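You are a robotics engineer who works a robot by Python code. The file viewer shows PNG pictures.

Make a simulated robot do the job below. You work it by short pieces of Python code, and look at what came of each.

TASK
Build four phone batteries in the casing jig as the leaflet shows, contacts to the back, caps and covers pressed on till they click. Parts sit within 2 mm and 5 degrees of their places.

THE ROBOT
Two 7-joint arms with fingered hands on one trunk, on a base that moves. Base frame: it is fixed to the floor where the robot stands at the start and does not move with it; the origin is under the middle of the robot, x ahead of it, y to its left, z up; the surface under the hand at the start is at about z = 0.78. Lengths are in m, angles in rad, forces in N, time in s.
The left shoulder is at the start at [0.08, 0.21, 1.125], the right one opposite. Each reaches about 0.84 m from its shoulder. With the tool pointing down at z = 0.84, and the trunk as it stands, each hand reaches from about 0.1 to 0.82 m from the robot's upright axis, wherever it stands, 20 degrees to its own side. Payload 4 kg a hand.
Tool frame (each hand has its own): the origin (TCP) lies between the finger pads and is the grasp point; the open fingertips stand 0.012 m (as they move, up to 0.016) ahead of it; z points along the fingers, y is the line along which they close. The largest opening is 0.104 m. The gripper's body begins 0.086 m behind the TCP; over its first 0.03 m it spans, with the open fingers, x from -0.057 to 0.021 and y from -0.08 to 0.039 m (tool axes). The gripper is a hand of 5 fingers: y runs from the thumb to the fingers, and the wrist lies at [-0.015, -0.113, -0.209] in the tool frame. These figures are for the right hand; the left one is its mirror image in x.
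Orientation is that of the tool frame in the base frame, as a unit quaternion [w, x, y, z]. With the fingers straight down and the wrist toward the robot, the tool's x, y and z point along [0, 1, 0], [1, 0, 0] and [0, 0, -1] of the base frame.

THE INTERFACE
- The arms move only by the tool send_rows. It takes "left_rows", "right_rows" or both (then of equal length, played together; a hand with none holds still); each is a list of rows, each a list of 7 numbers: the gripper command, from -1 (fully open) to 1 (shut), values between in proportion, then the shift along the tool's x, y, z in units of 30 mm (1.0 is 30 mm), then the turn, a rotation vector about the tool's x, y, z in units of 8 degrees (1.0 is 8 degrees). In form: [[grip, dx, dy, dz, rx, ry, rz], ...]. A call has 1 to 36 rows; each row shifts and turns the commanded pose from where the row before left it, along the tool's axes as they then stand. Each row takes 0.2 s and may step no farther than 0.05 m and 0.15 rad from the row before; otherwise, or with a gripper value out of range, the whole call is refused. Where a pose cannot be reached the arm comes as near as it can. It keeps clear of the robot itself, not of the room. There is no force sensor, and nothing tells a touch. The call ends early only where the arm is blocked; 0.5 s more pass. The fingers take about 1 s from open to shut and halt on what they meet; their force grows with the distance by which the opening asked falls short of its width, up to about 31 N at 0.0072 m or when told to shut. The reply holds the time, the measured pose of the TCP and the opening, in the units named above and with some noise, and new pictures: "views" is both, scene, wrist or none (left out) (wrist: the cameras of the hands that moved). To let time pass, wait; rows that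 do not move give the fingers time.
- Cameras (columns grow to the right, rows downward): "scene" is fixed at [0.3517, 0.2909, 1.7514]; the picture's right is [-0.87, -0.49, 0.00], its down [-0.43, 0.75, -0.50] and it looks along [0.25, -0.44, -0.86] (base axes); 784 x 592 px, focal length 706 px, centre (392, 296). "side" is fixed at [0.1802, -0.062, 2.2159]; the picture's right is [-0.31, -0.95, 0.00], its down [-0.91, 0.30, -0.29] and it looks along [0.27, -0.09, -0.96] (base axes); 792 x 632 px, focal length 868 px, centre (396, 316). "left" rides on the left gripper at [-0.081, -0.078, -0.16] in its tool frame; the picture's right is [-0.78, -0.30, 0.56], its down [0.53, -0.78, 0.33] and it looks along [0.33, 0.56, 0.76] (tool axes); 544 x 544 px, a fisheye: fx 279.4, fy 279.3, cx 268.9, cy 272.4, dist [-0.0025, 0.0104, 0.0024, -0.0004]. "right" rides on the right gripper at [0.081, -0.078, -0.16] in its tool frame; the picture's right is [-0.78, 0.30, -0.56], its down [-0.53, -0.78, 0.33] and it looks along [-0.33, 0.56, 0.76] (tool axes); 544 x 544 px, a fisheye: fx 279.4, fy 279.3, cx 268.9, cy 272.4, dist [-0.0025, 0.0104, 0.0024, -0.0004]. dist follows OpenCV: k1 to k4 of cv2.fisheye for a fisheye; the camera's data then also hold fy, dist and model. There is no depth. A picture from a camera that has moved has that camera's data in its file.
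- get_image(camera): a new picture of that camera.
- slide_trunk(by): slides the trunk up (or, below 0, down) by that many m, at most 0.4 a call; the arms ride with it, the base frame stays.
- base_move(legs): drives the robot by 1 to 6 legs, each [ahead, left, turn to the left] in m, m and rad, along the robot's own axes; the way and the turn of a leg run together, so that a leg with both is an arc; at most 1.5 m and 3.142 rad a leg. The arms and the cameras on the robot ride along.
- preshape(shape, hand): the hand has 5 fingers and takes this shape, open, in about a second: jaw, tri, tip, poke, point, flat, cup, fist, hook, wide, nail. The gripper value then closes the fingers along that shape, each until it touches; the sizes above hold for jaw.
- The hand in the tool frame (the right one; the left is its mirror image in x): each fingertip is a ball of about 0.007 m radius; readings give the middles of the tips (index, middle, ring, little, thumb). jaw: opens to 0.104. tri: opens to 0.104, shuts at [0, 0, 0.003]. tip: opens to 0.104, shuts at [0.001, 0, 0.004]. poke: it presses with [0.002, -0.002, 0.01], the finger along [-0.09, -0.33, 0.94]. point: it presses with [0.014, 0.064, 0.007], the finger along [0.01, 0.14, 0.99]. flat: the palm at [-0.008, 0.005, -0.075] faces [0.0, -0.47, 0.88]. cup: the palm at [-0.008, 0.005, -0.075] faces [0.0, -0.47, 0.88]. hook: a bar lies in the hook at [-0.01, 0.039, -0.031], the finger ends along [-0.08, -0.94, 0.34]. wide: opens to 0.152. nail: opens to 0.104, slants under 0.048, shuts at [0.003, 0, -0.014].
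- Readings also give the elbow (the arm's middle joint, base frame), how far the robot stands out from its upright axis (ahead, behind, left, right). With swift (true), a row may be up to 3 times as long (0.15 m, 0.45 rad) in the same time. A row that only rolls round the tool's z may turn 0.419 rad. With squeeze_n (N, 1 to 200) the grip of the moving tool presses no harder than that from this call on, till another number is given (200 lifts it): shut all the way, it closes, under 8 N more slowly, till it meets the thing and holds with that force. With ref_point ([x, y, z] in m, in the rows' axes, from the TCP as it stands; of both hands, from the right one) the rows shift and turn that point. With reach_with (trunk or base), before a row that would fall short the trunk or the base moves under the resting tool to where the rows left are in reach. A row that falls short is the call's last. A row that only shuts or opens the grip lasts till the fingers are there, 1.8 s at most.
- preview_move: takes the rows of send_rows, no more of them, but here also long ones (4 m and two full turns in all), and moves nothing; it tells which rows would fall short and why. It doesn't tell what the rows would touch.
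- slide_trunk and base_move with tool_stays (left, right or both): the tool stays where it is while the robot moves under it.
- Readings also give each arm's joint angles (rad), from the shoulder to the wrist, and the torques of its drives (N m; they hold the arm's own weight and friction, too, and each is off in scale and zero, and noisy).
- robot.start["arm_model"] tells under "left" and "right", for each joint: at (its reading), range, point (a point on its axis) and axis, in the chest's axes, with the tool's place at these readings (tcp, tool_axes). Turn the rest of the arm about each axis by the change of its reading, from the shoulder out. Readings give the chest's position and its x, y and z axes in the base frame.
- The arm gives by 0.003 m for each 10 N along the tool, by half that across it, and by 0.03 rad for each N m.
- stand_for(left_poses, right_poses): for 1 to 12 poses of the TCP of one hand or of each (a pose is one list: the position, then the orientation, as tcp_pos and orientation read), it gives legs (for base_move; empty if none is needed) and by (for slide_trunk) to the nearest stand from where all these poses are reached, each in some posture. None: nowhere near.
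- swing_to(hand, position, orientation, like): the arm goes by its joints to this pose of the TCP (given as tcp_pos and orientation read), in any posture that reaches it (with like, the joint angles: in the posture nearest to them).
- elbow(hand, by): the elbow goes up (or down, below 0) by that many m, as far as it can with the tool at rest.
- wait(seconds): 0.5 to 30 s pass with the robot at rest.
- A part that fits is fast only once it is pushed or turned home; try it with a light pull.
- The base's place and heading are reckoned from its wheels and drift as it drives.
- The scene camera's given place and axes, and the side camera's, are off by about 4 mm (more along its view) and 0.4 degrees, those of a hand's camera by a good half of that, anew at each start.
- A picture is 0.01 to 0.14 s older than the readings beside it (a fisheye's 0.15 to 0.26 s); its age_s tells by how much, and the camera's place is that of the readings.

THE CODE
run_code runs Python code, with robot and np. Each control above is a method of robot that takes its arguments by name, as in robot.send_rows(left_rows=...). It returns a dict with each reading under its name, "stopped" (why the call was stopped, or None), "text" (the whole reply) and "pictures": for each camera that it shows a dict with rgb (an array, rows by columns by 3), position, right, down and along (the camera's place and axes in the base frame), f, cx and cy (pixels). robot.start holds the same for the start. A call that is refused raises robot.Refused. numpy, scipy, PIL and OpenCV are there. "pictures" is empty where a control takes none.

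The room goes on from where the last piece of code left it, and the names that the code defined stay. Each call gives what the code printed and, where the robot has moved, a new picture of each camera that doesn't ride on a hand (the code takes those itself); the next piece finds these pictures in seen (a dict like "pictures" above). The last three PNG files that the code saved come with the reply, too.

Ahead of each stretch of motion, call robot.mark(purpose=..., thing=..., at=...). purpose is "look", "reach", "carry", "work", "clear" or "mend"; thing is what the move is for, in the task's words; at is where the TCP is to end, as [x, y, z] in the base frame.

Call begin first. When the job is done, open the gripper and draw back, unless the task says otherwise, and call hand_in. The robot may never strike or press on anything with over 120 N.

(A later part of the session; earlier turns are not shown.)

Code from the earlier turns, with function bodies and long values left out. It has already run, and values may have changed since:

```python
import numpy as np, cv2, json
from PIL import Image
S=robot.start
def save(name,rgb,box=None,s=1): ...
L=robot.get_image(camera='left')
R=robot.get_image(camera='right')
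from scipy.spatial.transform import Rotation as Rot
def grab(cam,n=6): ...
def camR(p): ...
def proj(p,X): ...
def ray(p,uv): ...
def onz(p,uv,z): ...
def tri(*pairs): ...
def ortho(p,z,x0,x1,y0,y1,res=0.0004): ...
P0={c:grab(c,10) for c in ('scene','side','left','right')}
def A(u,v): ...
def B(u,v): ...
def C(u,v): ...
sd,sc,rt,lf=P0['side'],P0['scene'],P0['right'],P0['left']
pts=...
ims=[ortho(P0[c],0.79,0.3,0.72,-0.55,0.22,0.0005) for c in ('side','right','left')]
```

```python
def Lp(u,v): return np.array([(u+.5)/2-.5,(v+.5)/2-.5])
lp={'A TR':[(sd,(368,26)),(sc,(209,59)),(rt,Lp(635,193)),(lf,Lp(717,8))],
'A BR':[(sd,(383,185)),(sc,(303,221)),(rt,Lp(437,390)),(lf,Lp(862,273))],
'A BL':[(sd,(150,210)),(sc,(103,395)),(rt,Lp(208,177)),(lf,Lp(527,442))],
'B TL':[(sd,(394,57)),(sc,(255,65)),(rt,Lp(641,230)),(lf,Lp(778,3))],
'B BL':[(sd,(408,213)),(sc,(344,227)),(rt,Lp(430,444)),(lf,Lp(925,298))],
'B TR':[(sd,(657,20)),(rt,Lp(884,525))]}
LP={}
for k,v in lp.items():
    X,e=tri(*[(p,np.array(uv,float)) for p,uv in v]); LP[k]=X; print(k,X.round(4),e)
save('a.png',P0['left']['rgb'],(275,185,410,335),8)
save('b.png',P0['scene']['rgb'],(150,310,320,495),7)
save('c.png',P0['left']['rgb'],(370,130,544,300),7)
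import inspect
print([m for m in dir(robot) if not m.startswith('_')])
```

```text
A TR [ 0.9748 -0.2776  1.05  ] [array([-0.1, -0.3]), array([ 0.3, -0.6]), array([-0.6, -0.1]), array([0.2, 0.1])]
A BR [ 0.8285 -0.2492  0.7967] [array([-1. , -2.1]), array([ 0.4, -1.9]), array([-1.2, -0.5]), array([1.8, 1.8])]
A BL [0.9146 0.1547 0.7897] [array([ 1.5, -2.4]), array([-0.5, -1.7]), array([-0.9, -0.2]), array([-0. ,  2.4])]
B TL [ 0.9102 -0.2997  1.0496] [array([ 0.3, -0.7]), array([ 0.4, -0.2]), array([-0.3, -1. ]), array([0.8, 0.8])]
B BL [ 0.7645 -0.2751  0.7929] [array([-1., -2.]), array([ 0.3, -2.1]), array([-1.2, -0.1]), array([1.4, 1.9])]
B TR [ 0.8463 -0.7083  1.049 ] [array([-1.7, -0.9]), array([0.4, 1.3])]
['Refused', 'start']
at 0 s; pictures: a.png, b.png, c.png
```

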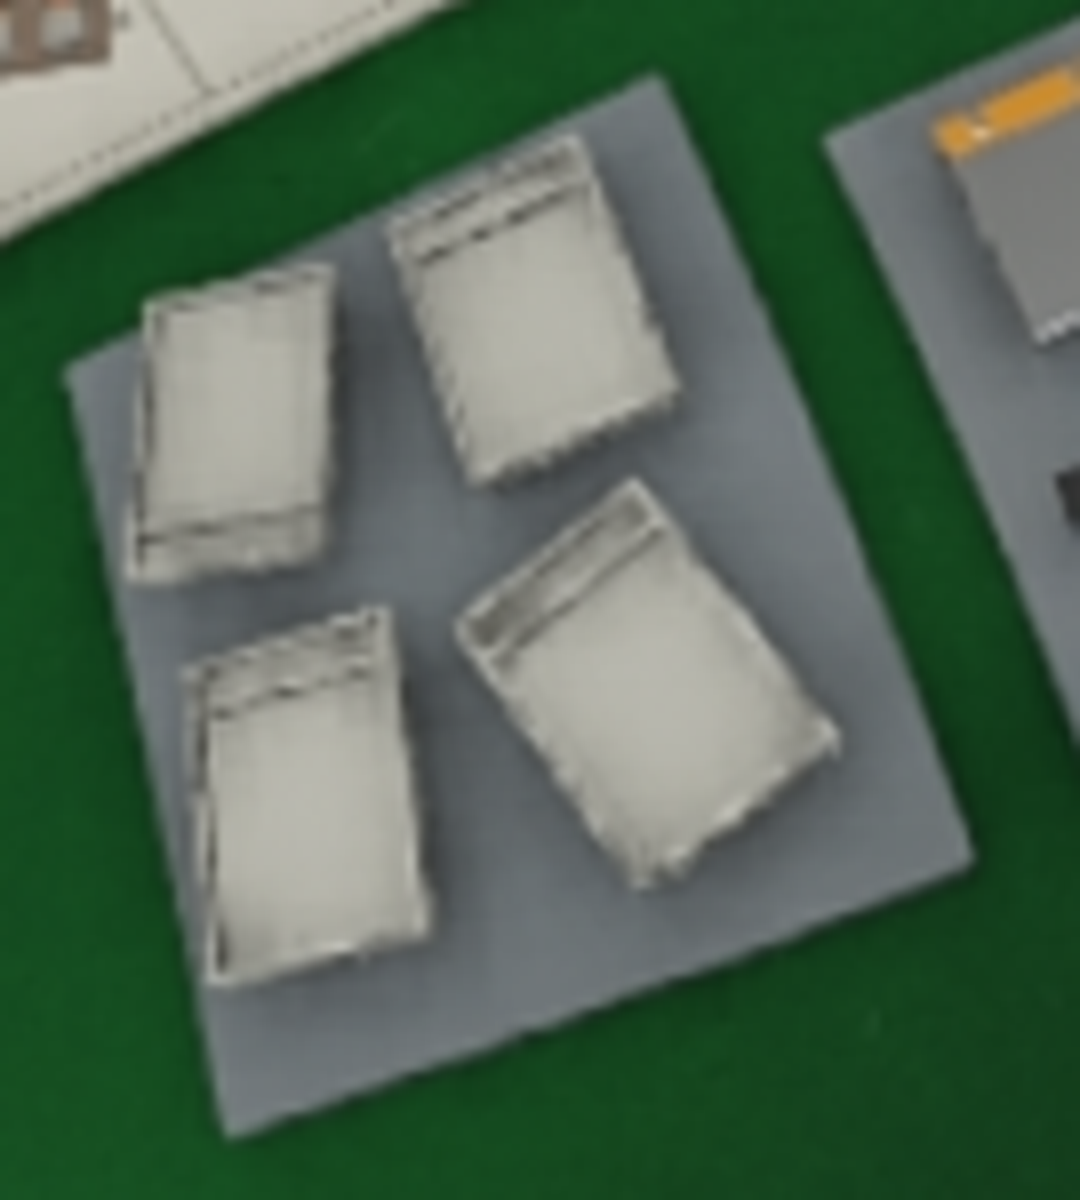

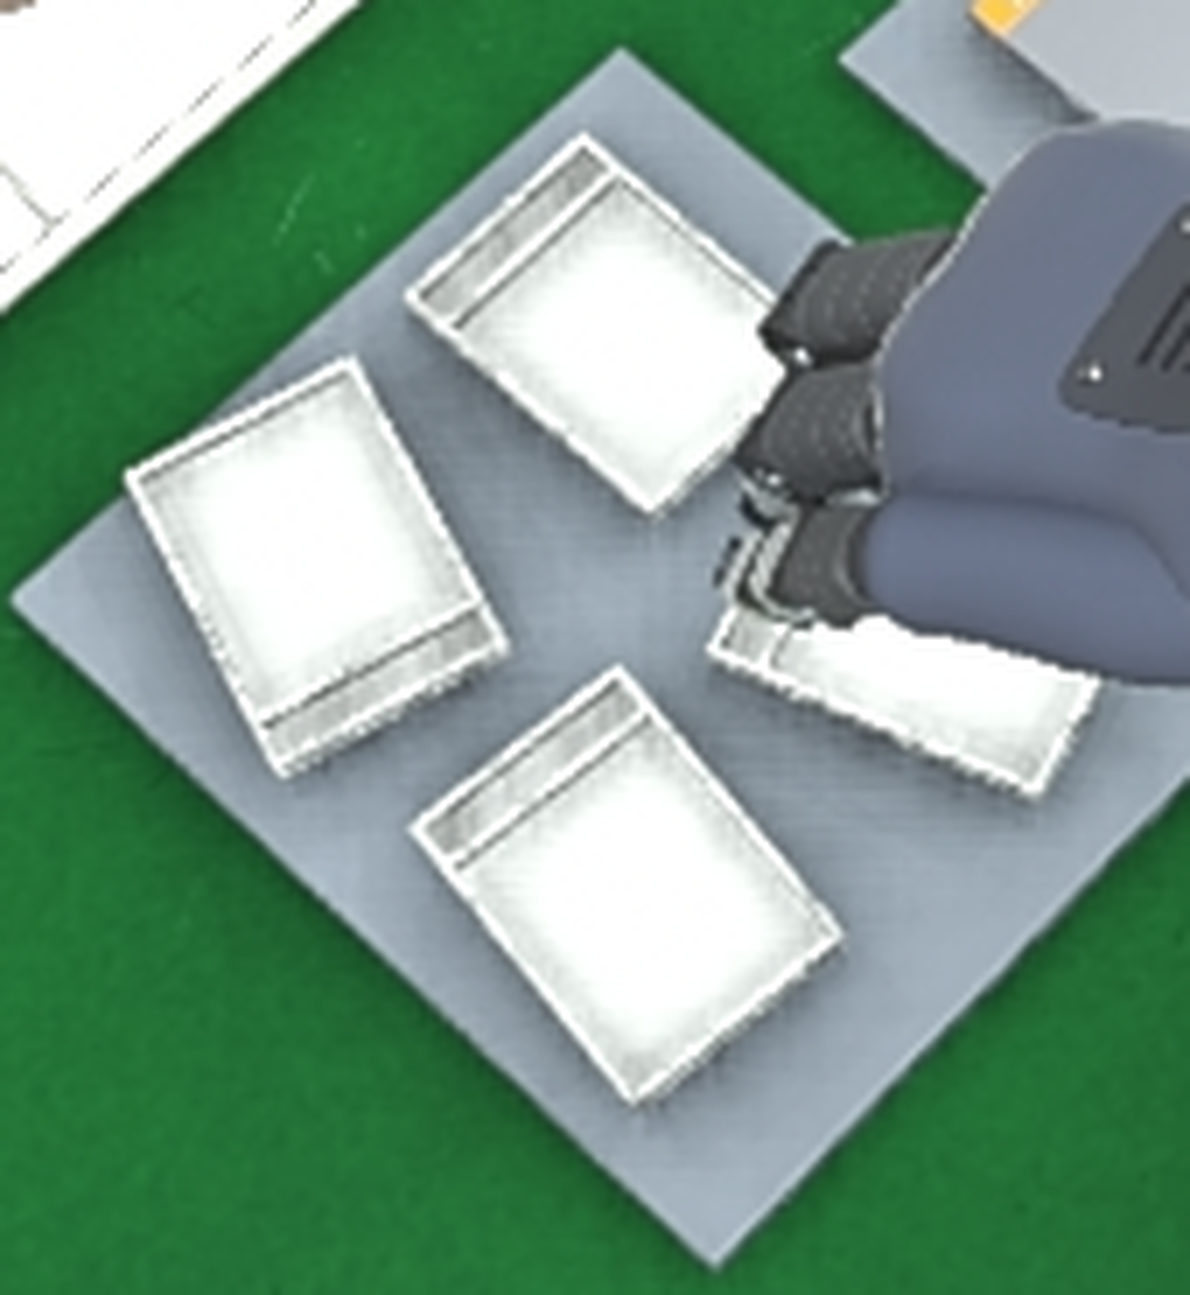

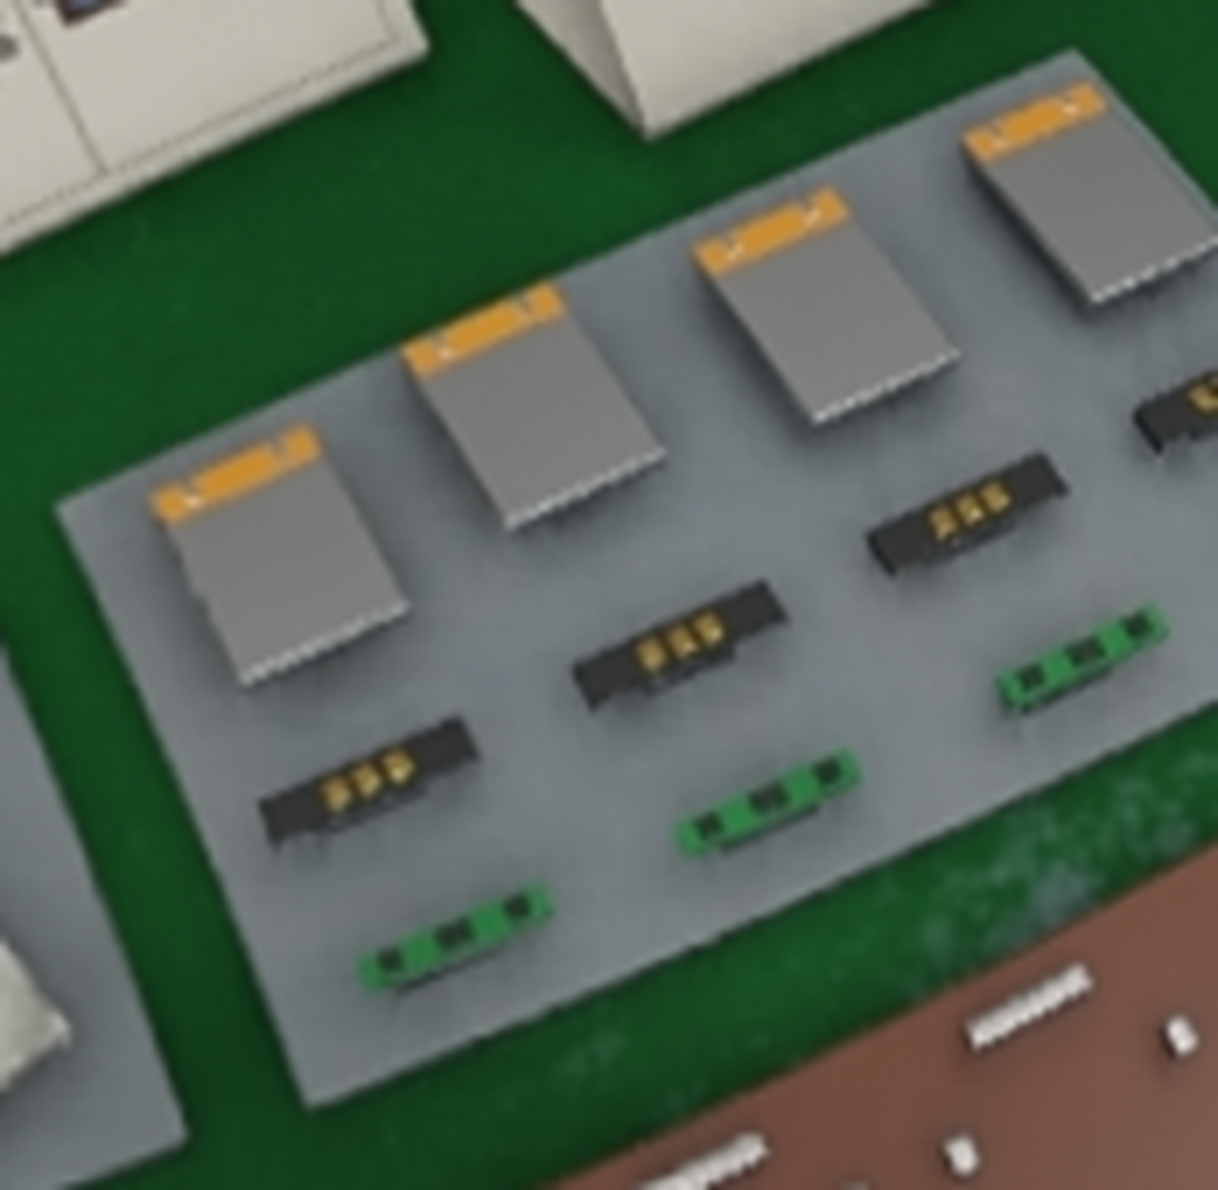

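```python
from scipy.optimize import least_squares
from scipy.sparse import lil_matrix
from scipy import ndimage as ndi
CAMS=['scene','side','left','right']
CAL={c:np.zeros(6) for c in CAMS}
VIEWS=[]
def addview(p,cam,name):
    v=dict(p); v['cam']=cam; v['name']=name; v['d']=np.zeros(6)
    v['gray']=cv2.cvtColor(p['rgb'],cv2.COLOR_RGB2GRAY).astype(np.float32)
    VIEWS.append(v); return len(VIEWS)-1
def corr(v,cal=None,d=None):
    if isinstance(v,(int,np.integer)): v=VIEWS[v]
    c=(CAL[v['cam']] if cal is None else cal)+(v['d'] if d is None else d)
    M=camR(v); M2=Rot.from_rotvec(c[:3]).as_matrix().T@M
    q=dict(v); q['position']=v['position']+c[3:]@M; q['right'],q['down'],q['along']=M2
    return q
for c in CAMS: addview(P0[c],c,c+'0')
FEAT=[]
def basis(n):
    n=n/np.linalg.norm(n); a=np.cross([0,1,0],n); a/=np.linalg.norm(a); return a,np.cross(n,a)
def mmpp(q,X,n):
    a,b=basis(n); u=proj(q,np.array([X,X+a*1e-3,X+b*1e-3])); J=np.array([u[1]-u[0],u[2]-u[0]])
    s=np.linalg.svd(J)[1]; return 1e-3/s[1],1e-3/s[0]
def patch(q,X,n,res,h,key='gray'):
    a,b=basis(n); g=np.arange(-h,h+1)*res
    P=X+g[:,None,None]*a+g[None,:,None]*b; uv=proj(q,P).astype(np.float32)
    H,W=q['gray'].shape
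    if uv.min()<1 or uv[...,0].max()>W-2 or uv[...,1].max()>H-2: return None
    if q.get('model')=='fisheye' and np.hypot(uv[...,0]-q['cx'],uv[...,1]-q['cy']).max()>300: return None
    return cv2.remap(q[key],uv[...,0],uv[...,1],cv2.INTER_CUBIC)
def match(f,vi,Q,srch=6,thr=0.88):
    qr=Q[f['ref']]; q=Q[vi]; n=f['n']
    d=ray(qr,f['obs'][f['ref']]); X=qr['position']+d*((f['X']-qr['position'])@n)/(d@n)
    w=X-q['position']
    if w@q['along']<0.03 or -(w@n)/np.linalg.norm(w)<0.3: return None
    r1=mmpp(qr,X,n); r2=mmpp(q,X,n); m1=np.sqrt(r1[0]*r1[1]); m2=np.sqrt(r2[0]*r2[1]); m=max(m1,m2)
    res=m/2; h=int(np.clip(f['size']/res,8,40))
    T=patch(qr,X,n,res,h); I=patch(q,X,n,res,h+srch)
    if T is None or I is None: return None
    bl=lambda im,mm: cv2.GaussianBlur(im,(0,0),np.sqrt(0.5+(0.7*m/res)**2-(0.7*mm/res)**2))
    T=bl(T,m1); I=bl(I,m2)
    c=cv2.matchTemplate(I,T,cv2.TM_CCOEFF_NORMED); i,j=np.unravel_index(c.argmax(),c.shape)
    if c[i,j]<thr or min(i,j)==0 or max(i,j)==2*srch: return None
    g=np.array([c[i+1,j]-c[i-1,j],c[i,j+1]-c[i,j-1]])/2
    Hh=np.array([[c[i+1,j]+c[i-1,j]-2*c[i,j],(c[i+1,j+1]+c[i-1,j-1]-c[i+1,j-1]-c[i-1,j+1])/4],[0,c[i,j+1]+c[i,j-1]-2*c[i,j]]]);Hh[1,0]=Hh[0,1]
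    ev=np.linalg.eigvalsh(-Hh)
    if ev[0]<0.004: return None
    o=-np.linalg.solve(Hh,g)
    if np.abs(o).max()>1: return None
    a,b=basis(n)
    return proj(q,X+a*(i-srch+o[0])*res+b*(j-srch+o[1])*res)
def addfeat(X,n,ref,size,tag):
    FEAT.append(dict(X=np.array(X,float),n=np.array(n,float)/np.linalg.norm(n),ref=ref,size=size,tag=tag,obs={ref:proj(corr(ref),X)},last=10**9))
def rematch(views=None,srch=6,thr=0.88):
    Q=[corr(v) for v in VIEWS]; k=0
    for f in FEAT:
        for vi in (views if views is not None else range(len(VIEWS))):
            if vi==f['ref'] or vi>f['last'] or vi<f.get('first',0): continue
            u=match(f,vi,Q,srch,thr)
            if u is None: f['obs'].pop(vi,None)
            else: f['obs'][vi]=u;k+=1
    return k
def planefeats(O,U,V,ref,tag,res=0.0012,N=70):
    n=np.cross(U,V); n/=np.linalg.norm(n)
    if n[2]<0:n=-n
    s=np.arange(0.04,0.96,res/np.linalg.norm(U)); t=np.arange(0.04,0.96,res/np.linalg.norm(V))
    P=O+s[:,None,None]*U+t[None,:,None]*V; uv=proj(corr(ref),P).astype(np.float32)
    im=cv2.remap(VIEWS[ref]['gray'],uv[...,0],uv[...,1],cv2.INTER_CUBIC)
    for c in cv2.goodFeaturesToTrack(cv2.GaussianBlur(im,(0,0),1.5),N,0.03,16,blockSize=9)[:,0]:
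        addfeat(P[int(c[1]),int(c[0])],n,ref,0.016,tag)
planefeats(LP['A BR'],LP['A TR']-LP['A BR'],LP['A BL']-LP['A BR'],1,'A')
planefeats(LP['B TL'],LP['B TR']-LP['B TL'],LP['B BL']-LP['B TL'],1,'B')
def flatfeats(ref,z,box,tag,N=100,res=0.001,size=0.009,md=10,ql=0.02):
    q=corr(ref); q['rgb']=q['gray']; im=ortho(q,z,*box,res)
    for c in cv2.goodFeaturesToTrack(cv2.GaussianBlur(im,(0,0),1.2),N,ql,md,blockSize=7)[:,0]:
        addfeat([box[1]-c[1]*res,box[3]-c[0]*res,z],[0,0,1],ref,size,tag)
flatfeats(3,0.795,(0.39,0.56,-0.41,-0.02),'jig',50)
flatfeats(3,0.797,(0.55,0.79,-0.41,-0.03),'parts',60)
flatfeats(0,0.797,(0.42,0.65,-0.63,-0.42),'cov',40)
def BA(verbose=True):
    F=[f for f in FEAT if len(f['obs'])>=2]; nv=len(VIEWS); nf=len(F)
    by=[[(i,f['obs'][vi]) for i,f in enumerate(F) if vi in f['obs']] for vi in range(nv)]
    idx=[np.array([i for i,_ in b],int) for b in by]; uvs=[np.array([u for _,u in b]).reshape(-1,2) for b in by]
    cal=np.array([CAL[c] for c in CAMS]); D=np.array([v['d'] for v in VIEWS]); X=np.array([f['X'] for f in F])
    sc_={'scene':[.005]*3+[.003,.003,.006],'side':[.005]*3+[.003,.003,.006],'left':[.003]*3+[.002]*3,'right':[.003]*3+[.002]*3}
    nc=24+6*nv
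    for it in range(7):
        Hc=np.zeros((nc,nc)); gc=np.zeros(nc); Hp=np.tile(np.eye(3)*(1/0.05**2),(nf,1,1)); gp=np.zeros((nf,3)); W=np.zeros((nf,3,nc)); errs=[]
        for k,c in enumerate(CAMS):
            w=1/np.array(sc_[c])**2; s=slice(6*k,6*k+6); Hc[s,s]+=np.diag(w); gc[s]-=w*cal[k]
        for vi,v in enumerate(VIEWS):
            w=1/np.array([.0012]*3+[.0004]*3)**2 if v['cam'] in('left','right') else np.full(6,1e10)
            s2=slice(24+6*vi,30+6*vi); Hc[s2,s2]+=np.diag(w); gc[s2]-=w*D[vi]
            if len(idx[vi])==0: errs.append(np.zeros(0)); continue
            k=CAMS.index(v['cam']); s=slice(6*k,6*k+6); Xi=X[idx[vi]]
            q=corr(v,cal[k],D[vi]); u0=proj(q,Xi); r=uvs[vi]-u0
            Jc=np.stack([(proj(corr(v,cal[k]+1e-6*e,D[vi]),Xi)-u0)/1e-6 for e in np.eye(6)],-1)
            Jp=np.stack([(proj(q,Xi+1e-6*e)-u0)/1e-6 for e in np.eye(3)],-1)
            e=np.linalg.norm(r,axis=1); errs.append(e); sg=0.3; ww=1/sg**2/(1+(e/(1.5 if it<2 else 0.4))**2)
            h=np.einsum('n,nai,naj->ij',ww,Jc,Jc); g=np.einsum('n,nai,na->i',ww,Jc,r)
            for a in(s,s2):
                gc[a]+=g
                for b in(s,s2): Hc[a,b]+=h
            Hp[idx[vi]]+=np.einsum('n,nai,naj->nij',ww,Jp,Jp); gp[idx[vi]]+=np.einsum('n,nai,na->ni',ww,Jp,r)
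            wv=np.einsum('n,nai,naj->nij',ww,Jp,Jc); W[idx[vi],:,s]+=wv; W[idx[vi],:,s2]+=wv
        Hi=np.linalg.inv(Hp); HW=Hi@W; Sx=Hc-W.reshape(-1,nc).T@HW.reshape(-1,nc)
        dc=np.linalg.solve(Sx,gc-np.einsum('nic,ni->c',HW,gp)); X=X+np.einsum('nij,nj->ni',Hi,gp)-HW@dc
        cal=cal+dc[:24].reshape(4,6); D=D+dc[24:].reshape(-1,6)
    for k,c in enumerate(CAMS): CAL[c]=cal[k]
    for v,d in zip(VIEWS,D): v['d']=d
    for f,x in zip(F,X): f['X']=x
    if verbose:
        sdv=np.sqrt(np.diag(np.linalg.inv(Sx)))
        for k,c in enumerate(CAMS): print(c,(cal[k]*1e3).round(1),'+-',(sdv[6*k:6*k+6]*1e3).round(1))
        for v,e in list(zip(VIEWS,errs))[-6:]: print(v['name'],len(e),np.round(np.median(e),2) if len(e) else None,(v['d']*1e3).round(1))
print(rematch(srch=12,thr=0.8)); BA(); print(rematch()); BA()
for t in ('jig','parts','cov'):
    print(t,np.sort([round(f['X'][2],4) for f in FEAT if f['tag']==t and len(f['obs'])>=3]))
```

```text
555
scene [ 5.9 -2.3  0.7 -1.6  2.9  0.2] +- [1.7 1.7 1.9 1.6 1.7 2.6]
side [ 4.5 -1.9  1.6  2.4 -1.3  3.9] +- [1.7 1.6 1.8 1.9 2.  3.8]
left [-0.7  0.8  0.6  0.3  1.7  0.6] +- [2.  1.8 1.9 1.3 1.3 1.2]
right [-1.1 -2.   0.6  2.1 -0.7 -0.9] +- [1.8 1.9 1.9 1.3 1.3 1.3]
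scene0 210 0.04 [ 0. -0.  0. -0.  0.  0.]
side0 251 0.06 [ 0. -0.  0.  0. -0.  0.]
left0 139 0.07 [-0.1  0.1  0.1  0.   0.1  0. ]
right0 214 0.07 [-0.2 -0.3  0.1  0.1 -0.  -0. ]
551
scene [ 5.9 -2.3  0.7 -1.7  2.8  0.2] +- [1.7 1.7 1.9 1.6 1.7 2.6]
side [ 4.4 -1.9  1.6  2.4 -1.3  3.9] +- [1.7 1.6 1.8 1.9 2.  3.8]
left [-0.7  0.7  0.6  0.3  1.7  0.6] +- [2.  1.8 1.9 1.3 1.3 1.2]
right [-1.  -1.9  0.6  2.1 -0.6 -0.9] +- [1.8 1.9 1.9 1.3 1.3 1.3]
scene0 208 0.04 [ 0. -0.  0. -0.  0.  0.]
side0 249 0.05 [ 0. -0.  0.  0. -0.  0.]
left0 140 0.07 [-0.1  0.1  0.1  0.   0.1  0. ]
right0 212 0.07 [-0.2 -0.3  0.1  0.1 -0.  -0. ]
jig [0.7835 0.7856 0.786  0.786  0.7867 0.7882 0.7956 0.7959 0.7968 0.797
 0.7975 0.7978 0.8026 0.8027 0.8028 0.8028 0.8029 0.8029 0.8029 0.8029
 0.803  0.803  0.803  0.803  0.803  0.803  0.8032 0.8033 0.8033 0.8033
 0.8034 0.8034 0.8034 0.8035 0.8035 0.8036 0.8036 0.8038 0.8038 0.804 ]
parts [0.7822 0.7877 0.7879 0.7887 0.7888 0.793  0.7932 0.794  0.7945 0.7959
 0.7964 0.7971 0.7973 0.7975 0.7976 0.7976 0.7976 0.7976 0.7977 0.7977
 0.7978 0.7978 0.7979 0.7982 0.7983 0.7986 0.7987 0.7988 0.7988 0.7993
 0.7994 0.7996 0.7996 0.7996 0.7996 0.8003 0.8007 0.8009 0.8009 0.8009
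 0.8011 0.8012 0.8013 0.8014 0.8014 0.8015 0.8019 0.802  0.8022 0.8023
 0.8027]
cov [0.7787 0.7968 0.7968 0.797  0.7972 0.7972 0.7973]
at 0 s; pictures: none, as the robot has not moved
```

```python
def Lc(u,v): return np.array([275+(u+.5)/8-.5,185+(v+.5)/8-.5])
def Sc(u,v): return np.array([150+(u+.5)/7-.5,310+(v+.5)/7-.5])
Q=[corr(v) for v in VIEWS]
for k,v in {'mat FL':[(Q[2],Lc(228,1140)),(Q[0],Sc(714,1270)),(Q[3],C(64,226))],
 'mat BR':[(Q[2],Lc(660,70)),(Q[0],Sc(622,46)),(Q[1],A(347,72)),(Q[3],C(566,229))],
 'f BL':[(Q[2],Lc(385,222)),(Q[0],Sc(404,297)),(Q[1],A(218,102))],
 'f BR':[(Q[2],Lc(578,134)),(Q[0],Sc(585,131)),(Q[1],A(308,95)),(Q[3],C(521,200))],
 'f3 BR':[(Q[2],Lc(390,604)),(Q[0],Sc(620,664)),(Q[1],A(184,266)),(Q[3],C(293,186))]}.items():
    print(k,*tri(*v))
def grid(im,box,res,step=0.01):
    im=im.copy(); x0,x1,y0,y1=box
    for x in np.arange(np.ceil(x0/step)*step,x1,step):
        r=int(round((x1-x)/res)); cv2.line(im,(0,r),(8,r),(255,0,0),1); cv2.putText(im,'%.2f'%x,(10,r+4),0,.35,(255,0,0))
    for y in np.arange(np.ceil(y0/step)*step,y1,step):
        c=int(round((y1-y)/res)); cv2.line(im,(c,0),(c,8),(255,0,0),1); cv2.putText(im,'%.2f'%y,(c-14,20),0,.35,(255,0,0))
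    return im
box=(0.62,0.86,-0.06,0.15)
ims=[grid(ortho(q,0.799,*box,0.0003),box,0.0003,0.02) for q in Q]
save('a.png',np.hstack(ims[:2]));save('b.png',np.hstack(ims[2:]))
```

```text
mat FL [0.64969197 0.16261561 0.78603597] [array([ 0.2, -0.3]), array([-0.3, -0.1]), array([-0.3,  0.1])]
mat BR [ 0.82388721 -0.04921741  0.78994893] [array([-0.2,  0.2]), array([-0. , -0.1]), array([0.2, 0.1]), array([ 0.1, -0. ])]
f BL [0.82278208 0.02774726 0.80340824] [array([0.1, 0.3]), array([-0.5, -0.7]), array([0. , 0.4])]
f BR [ 0.81169599 -0.02328317  0.80280029] [array([0.1, 0. ]), array([0.1, 0.1]), array([-0.1, -0.1]), array([ 0.1, -0.1])]
f3 BR [0.73281575 0.0724966  0.80381519] [array([-0.3, -0. ]), array([ 0. , -0.7]), array([-0.2, -0.4]), array([-0.6,  0.6])]
at 0 s; pictures: a.png, b.png
```

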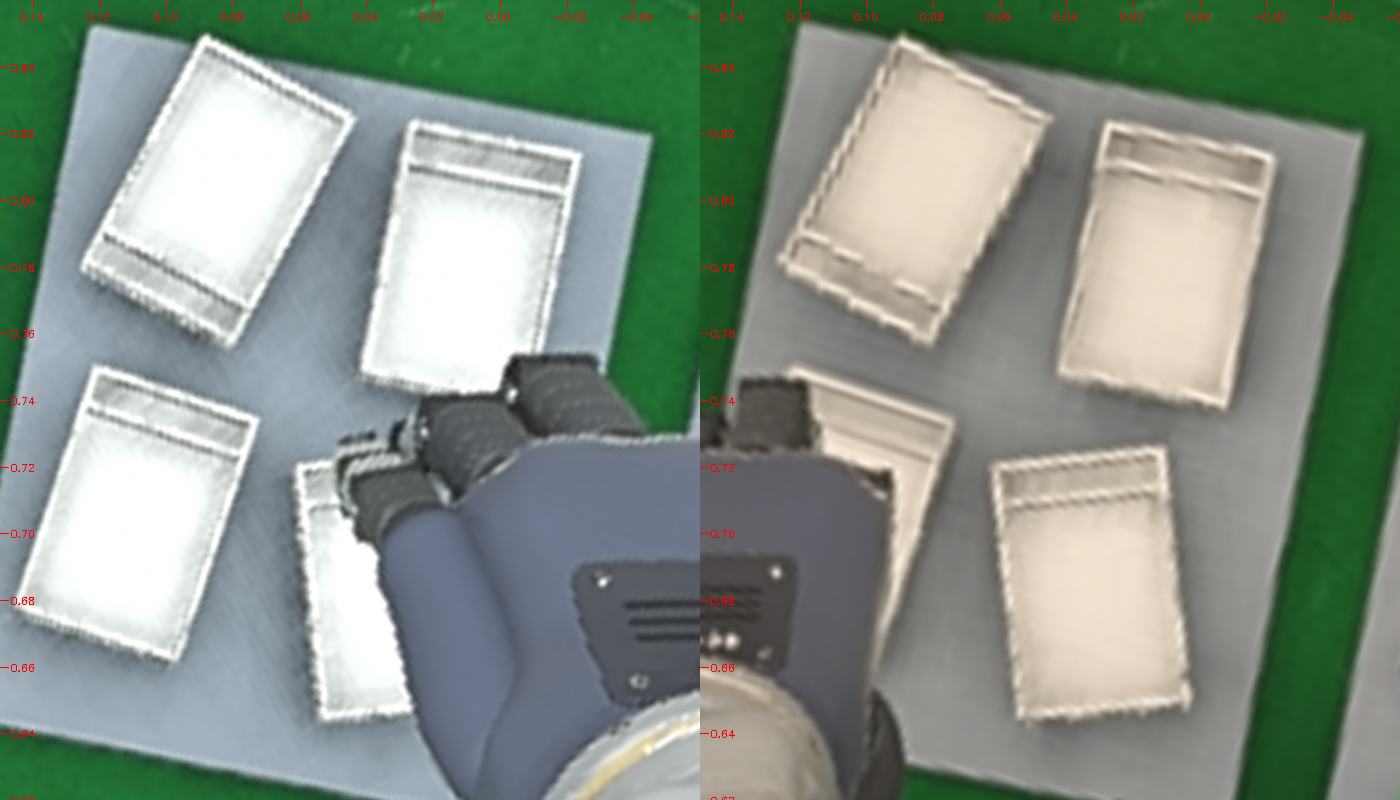

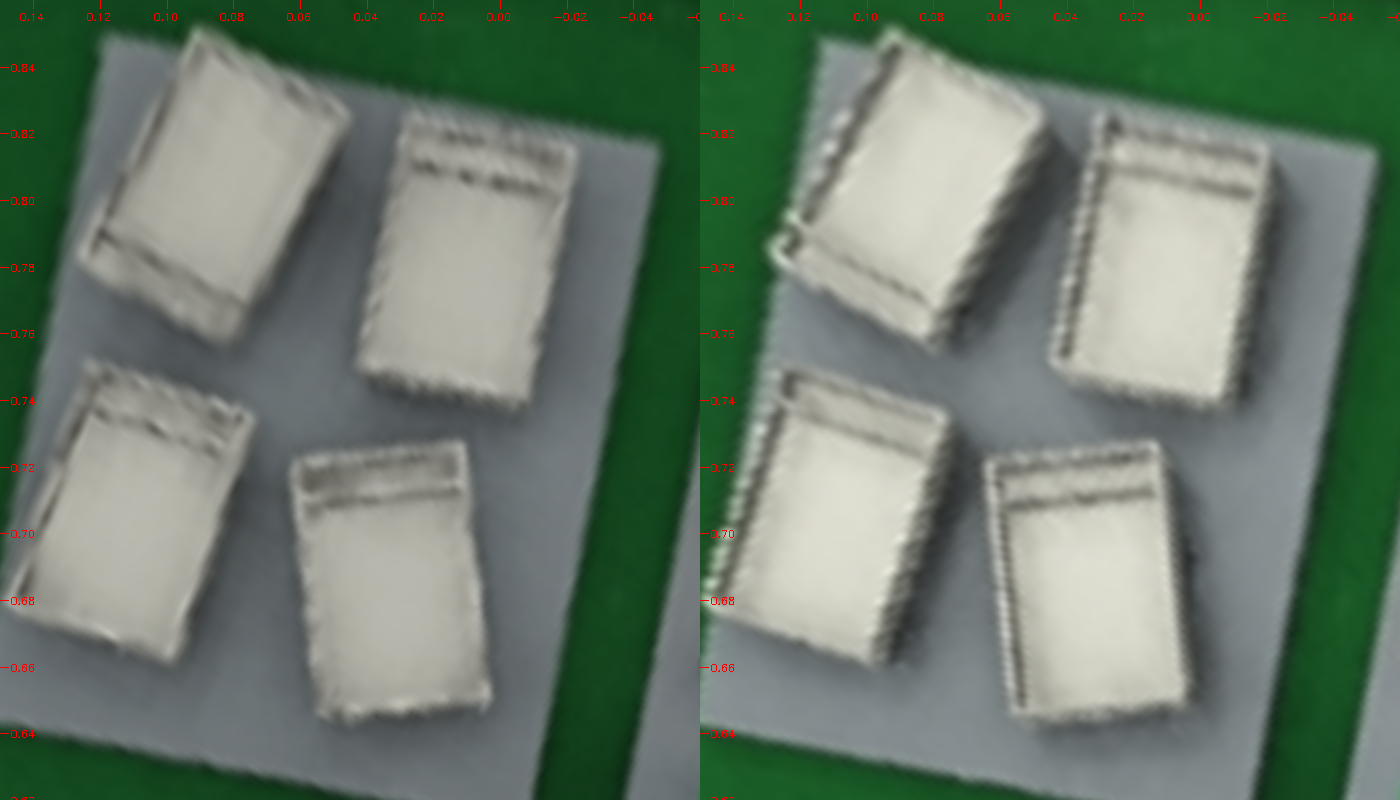

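```python
def Rpsi(psi):
    p=np.radians(psi); return np.array([[-np.sin(p),np.cos(p),0],[np.cos(p),np.sin(p),0],[0,0,-1]]).T
def q2R(q): return Rot.from_quat([q[1],q[2],q[3],q[0]]).as_matrix()
def R2q(R): q=Rot.from_matrix(R).as_quat(); return [float(q[3]),float(q[0]),float(q[1]),float(q[2])]
AM=S['arm_model']
def FK(h,q,chest):
    m=AM[h]; R=np.eye(3); t=np.zeros(3); el=None
    for i in range(7):
        a=np.array(m['axis'][i]); a=a/np.linalg.norm(a); p=np.array(m['point'][i])
        if i==3: el=R@p+t
        Ri=Rot.from_rotvec(a*(q[i]-m['at'][i])).as_matrix(); t=R@(p-Ri@p)+t; R=R@Ri
    return R@np.array(m['tcp'])+t+chest, R@np.array(m['tool_axes']).T, el+chest
def IK(h,p,R,chest,q0=None,n=8):
    rg=np.array(AM[h]['range']); mid=rg.mean(1); hw=(rg[:,1]-rg[:,0])/2; best=None; rs=np.random.RandomState(0)
    def f(q):
        a,b,_=FK(h,q,chest); return np.r_[(a-p)*100,Rot.from_matrix(b@R.T).as_rotvec()*20,0.3*((q-mid)/hw)**3]
    for k in range(n):
        s=np.clip(q0 if (q0 is not None and k==0) else (np.array(AM[h]['at'])+(k>0)*rs.randn(7)*.7),rg[:,0]+.01,rg[:,1]-.01)
        r=least_squares(f,s,bounds=(rg[:,0],rg[:,1]),max_nfev=60)
        if best is None or r.cost<best.cost-1e-4: best=r
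    return best.x, np.linalg.norm(best.fun[:3])/100, np.min(np.minimum(best.x-rg[:,0],rg[:,1]-best.x))
chest=np.array(S['chest position'])
FR={'A':(0.6845,0.0324,5.8),'B':(0.7055,0.109,-17.6),'C':(0.7805,0.009,-11.1),'D':(0.8024,0.0846,151.8)}
for k,(x,y,a) in FR.items():
  for psi in ([a-90] if k!='D' else [a-90,a-270]):
    q,e,m=IK('left',np.array([x,y,0.80]),Rpsi(psi),chest,n=3); print(k,psi,q.round(2),round(e,4),round(m,2), robot.stand_for(left_poses=[[x,y,0.80]+R2q(Rpsi(psi))])['text'][:200])
for (x,y) in [(0.50,-0.088),(0.46,-0.342)]:
  for psi in (-99,81):
    for h in ('left','right'):
        q,e,m=IK(h,np.array([x,y,0.80]),Rpsi(psi),chest,n=3); print(h,x,y,psi,q.round(2),round(e,4),round(m,2))
```

```text
A -84.2 [-0.1   1.36 -0.29  0.03  0.95 -1.25 -1.52] 0.0096 0.0 legs: [[0.15, 0.0, 0.0]]
by: 0.0
B -107.6 [ 0.01  1.38 -0.56  0.03  1.17 -1.42 -1.94] 0.0351 0.0 legs: [[0.225, 0.0, 0.0]]
by: 0.0
C -101.1 [-0.13  1.37 -0.59  0.03  1.24 -1.1  -1.77] 0.0678 0.0 legs: [[0.3, 0.0, 0.0]]
by: 0.0
D 61.80000000000001 [-0.29  1.36 -0.95  0.03  0.26 -1.08  1.59] 0.0484 0.0 legs: [[0.225, -0.075, 0.0]]
by: 0.0
D -118.19999999999999 [-0.04  1.39 -0.72  0.03  1.3  -1.23 -2.09] 0.0861 0.0 legs: [[0.375, -0.075, 0.0]]
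by: 0.0
left 0.5 -0.088 -99 [ 0.03  1.   -0.96  1.03  1.31 -1.34 -1.  ] 0.0 0.67
right 0.5 -0.088 -99 [-1.05  1.24  1.48  1.06 -1.88 -1.6   1.74] 0.0 0.41
left 0.5 -0.088 81 [-1.05  1.29  1.3   0.48 -1.79 -1.72  1.99] 0.0 0.29
right 0.5 -0.088 81 [ 0.7   1.04 -1.37  1.4   1.49 -1.21 -0.86] 0.0 0.79
left 0.46 -0.342 -99 [-0.82  1.35 -0.28  0.03  0.86 -0.99 -1.12] 0.0075 0.0
right 0.46 -0.342 -99 [-0.76  0.98  1.39  1.55 -1.53 -1.38  1.05] 0.0 0.63
left 0.46 -0.342 81 [-1.1   1.4   0.68  0.03 -1.07 -1.56  2.46] 0.0655 0.0
right 0.46 -0.342 81 [ 1.22  1.15 -1.43  1.24  1.77 -1.47 -1.45] 0.0 0.53
at 0 s; pictures: scene, side
```

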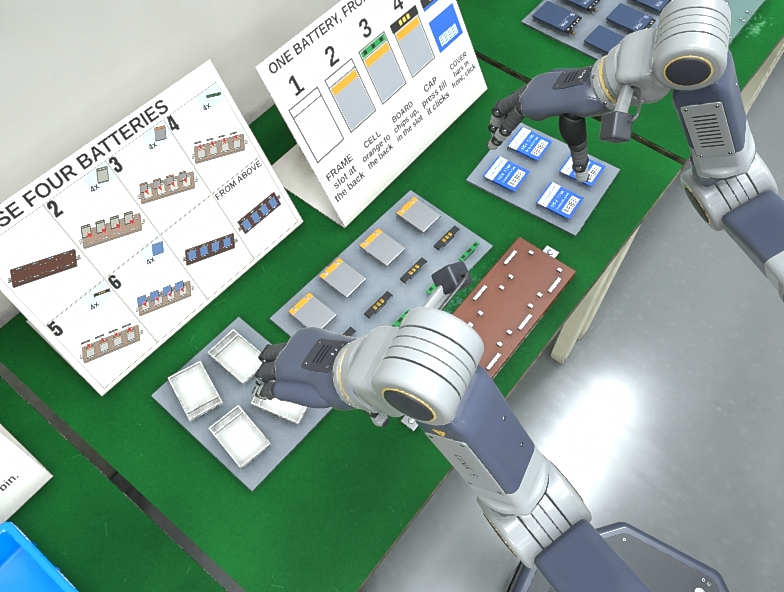

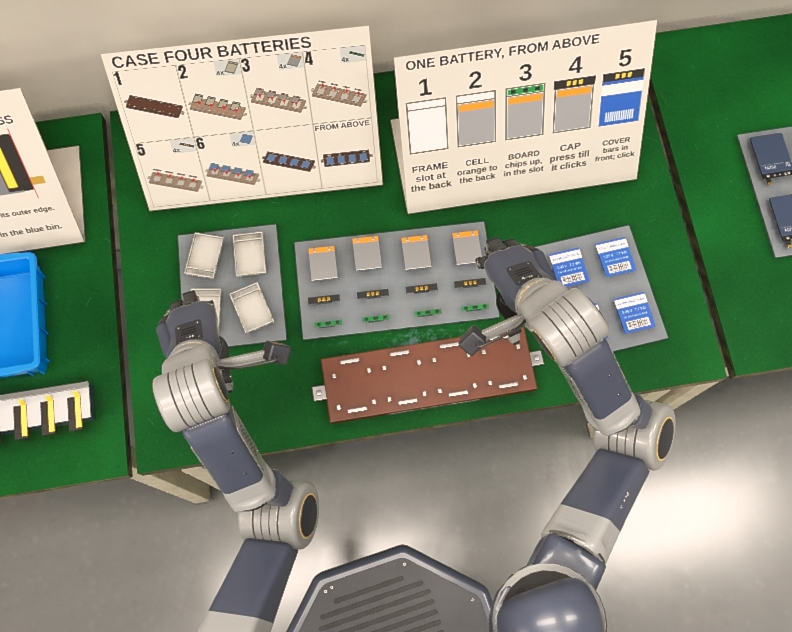

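```python
def orthoL(q,c,ang,z,hu,hv,res=0.0002):
    # u: along heading ang (picture up), v: to the left (picture left)
    a=np.radians(ang); U=np.array([np.cos(a),np.sin(a),0]); V=np.array([-np.sin(a),np.cos(a),0])
    nu=int(round(hu/res)); nv=int(round(hv/res))
    P=np.array([c[0],c[1],z])-np.arange(-nu,nu+1)[:,None,None]*res*U-np.arange(-nv,nv+1)[None,:,None]*res*V
    uv=proj(q,P).astype(np.float32); return cv2.remap(q['rgb'],uv[...,0],uv[...,1],cv2.INTER_CUBIC)
def blobs(q,z,box,fn,res=0.0003,amin=8e-6):
    im=ortho(q,z,*box,res).astype(float); m=fn(im); lab,n=ndi.label(m); out=[]
    for i in range(1,n+1):
        rr,cc=np.nonzero(lab==i)
        if len(rr)*res*res<amin: continue
        P=np.c_[box[1]-rr*res,box[3]-cc*res]; c=P.mean(0); w,v=np.linalg.eigh(np.cov(P.T))
        out.append((c,np.sqrt(12*w[::-1]),np.degrees(np.arctan(v[1,1]/v[0,1])),len(rr)*res*res))
    return out
Q=[corr(v) for v in VIEWS]
bs=blobs(Q[3],0.803,(0.40,0.555,-0.39,-0.04),lambda im:im[...,2]>165)
for b in sorted(bs,key=lambda b:-b[0][1]): print(b[0].round(4),(b[1]*1e3).round(1),round(b[2],1))
print('base front',onz(Q[1],np.array([403.,546]),0.3),onz(Q[1],np.array([403.,546]),0.2))
print('edge',onz(Q[1],np.array([140.,474]),0.785),onz(Q[1],np.array([725.,378]),0.785))
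box=(0.42,0.80,-0.64,-0.02)
save('a.png',grid(ortho(Q[0],0.798,*box,0.0004),box,0.0004,0.02))
save('b.png',grid(ortho(Q[1],0.798,*box,0.0004),box,0.0004,0.02))
```

```text
[ 0.5045 -0.0415] [3.6 3.1] -24.0
[ 0.4719 -0.0578] [5.9 4.7] -19.2
[ 0.5249 -0.0663] [6.1 4.2] -18.3
[ 0.4585 -0.0859] [30.   4.7] 81.9
[ 0.5408 -0.0987] [29.8  3.7] 82.1
[ 0.4628 -0.1156] [6.4 4.8] 4.6
[ 0.5157 -0.1241] [6.6 4.2] 0.2
[ 0.4041 -0.1352] [60.8  8.4] 85.5
[ 0.4589 -0.1413] [6.5 5.1] -4.3
[ 0.5115 -0.1498] [6.1 4.7] 10.8
[ 0.4454 -0.1692] [31.6  5.3] 81.3
[ 0.5278 -0.1821] [30.4  4.6] 81.4
[ 0.4495 -0.1991] [6.7 4.7] -19.3
[ 0.5027 -0.2076] [6.2 4.9] -2.5
[ 0.4458 -0.2248] [6.6 5.8] 0.6
[ 0.4985 -0.2332] [6.  4.6] 2.4
[ 0.4322 -0.2522] [30.9  5.2] 81.2
[ 0.5146 -0.2655] [30.6  4.8] 80.8
[ 0.4366 -0.2826] [6.3 5.3] -1.7
[ 0.4891 -0.291 ] [6.2 4.4] -10.2
[ 0.4323 -0.3079] [6.4 4.9] -23.8
[ 0.4854 -0.3163] [5.3 3.8] -12.3
[ 0.4189 -0.3361] [30.6  5. ] 81.4
[ 0.5013 -0.3484] [30.3  4.1] 80.9
[ 0.4232 -0.3659] [6.2 5. ] -8.1
[ 0.4759 -0.3743] [6.  4.4] -10.4
[ 0.4487 -0.3879] [20.2  4.2] -4.9
base front [ 0.24561645 -0.09727041  0.3       ] [ 0.24895662 -0.09895807  0.2       ]
edge [0.47164244 0.28200065 0.785     ] [ 0.31869627 -0.68932172  0.785     ]
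at 0 s; pictures: a.png, b.png
```

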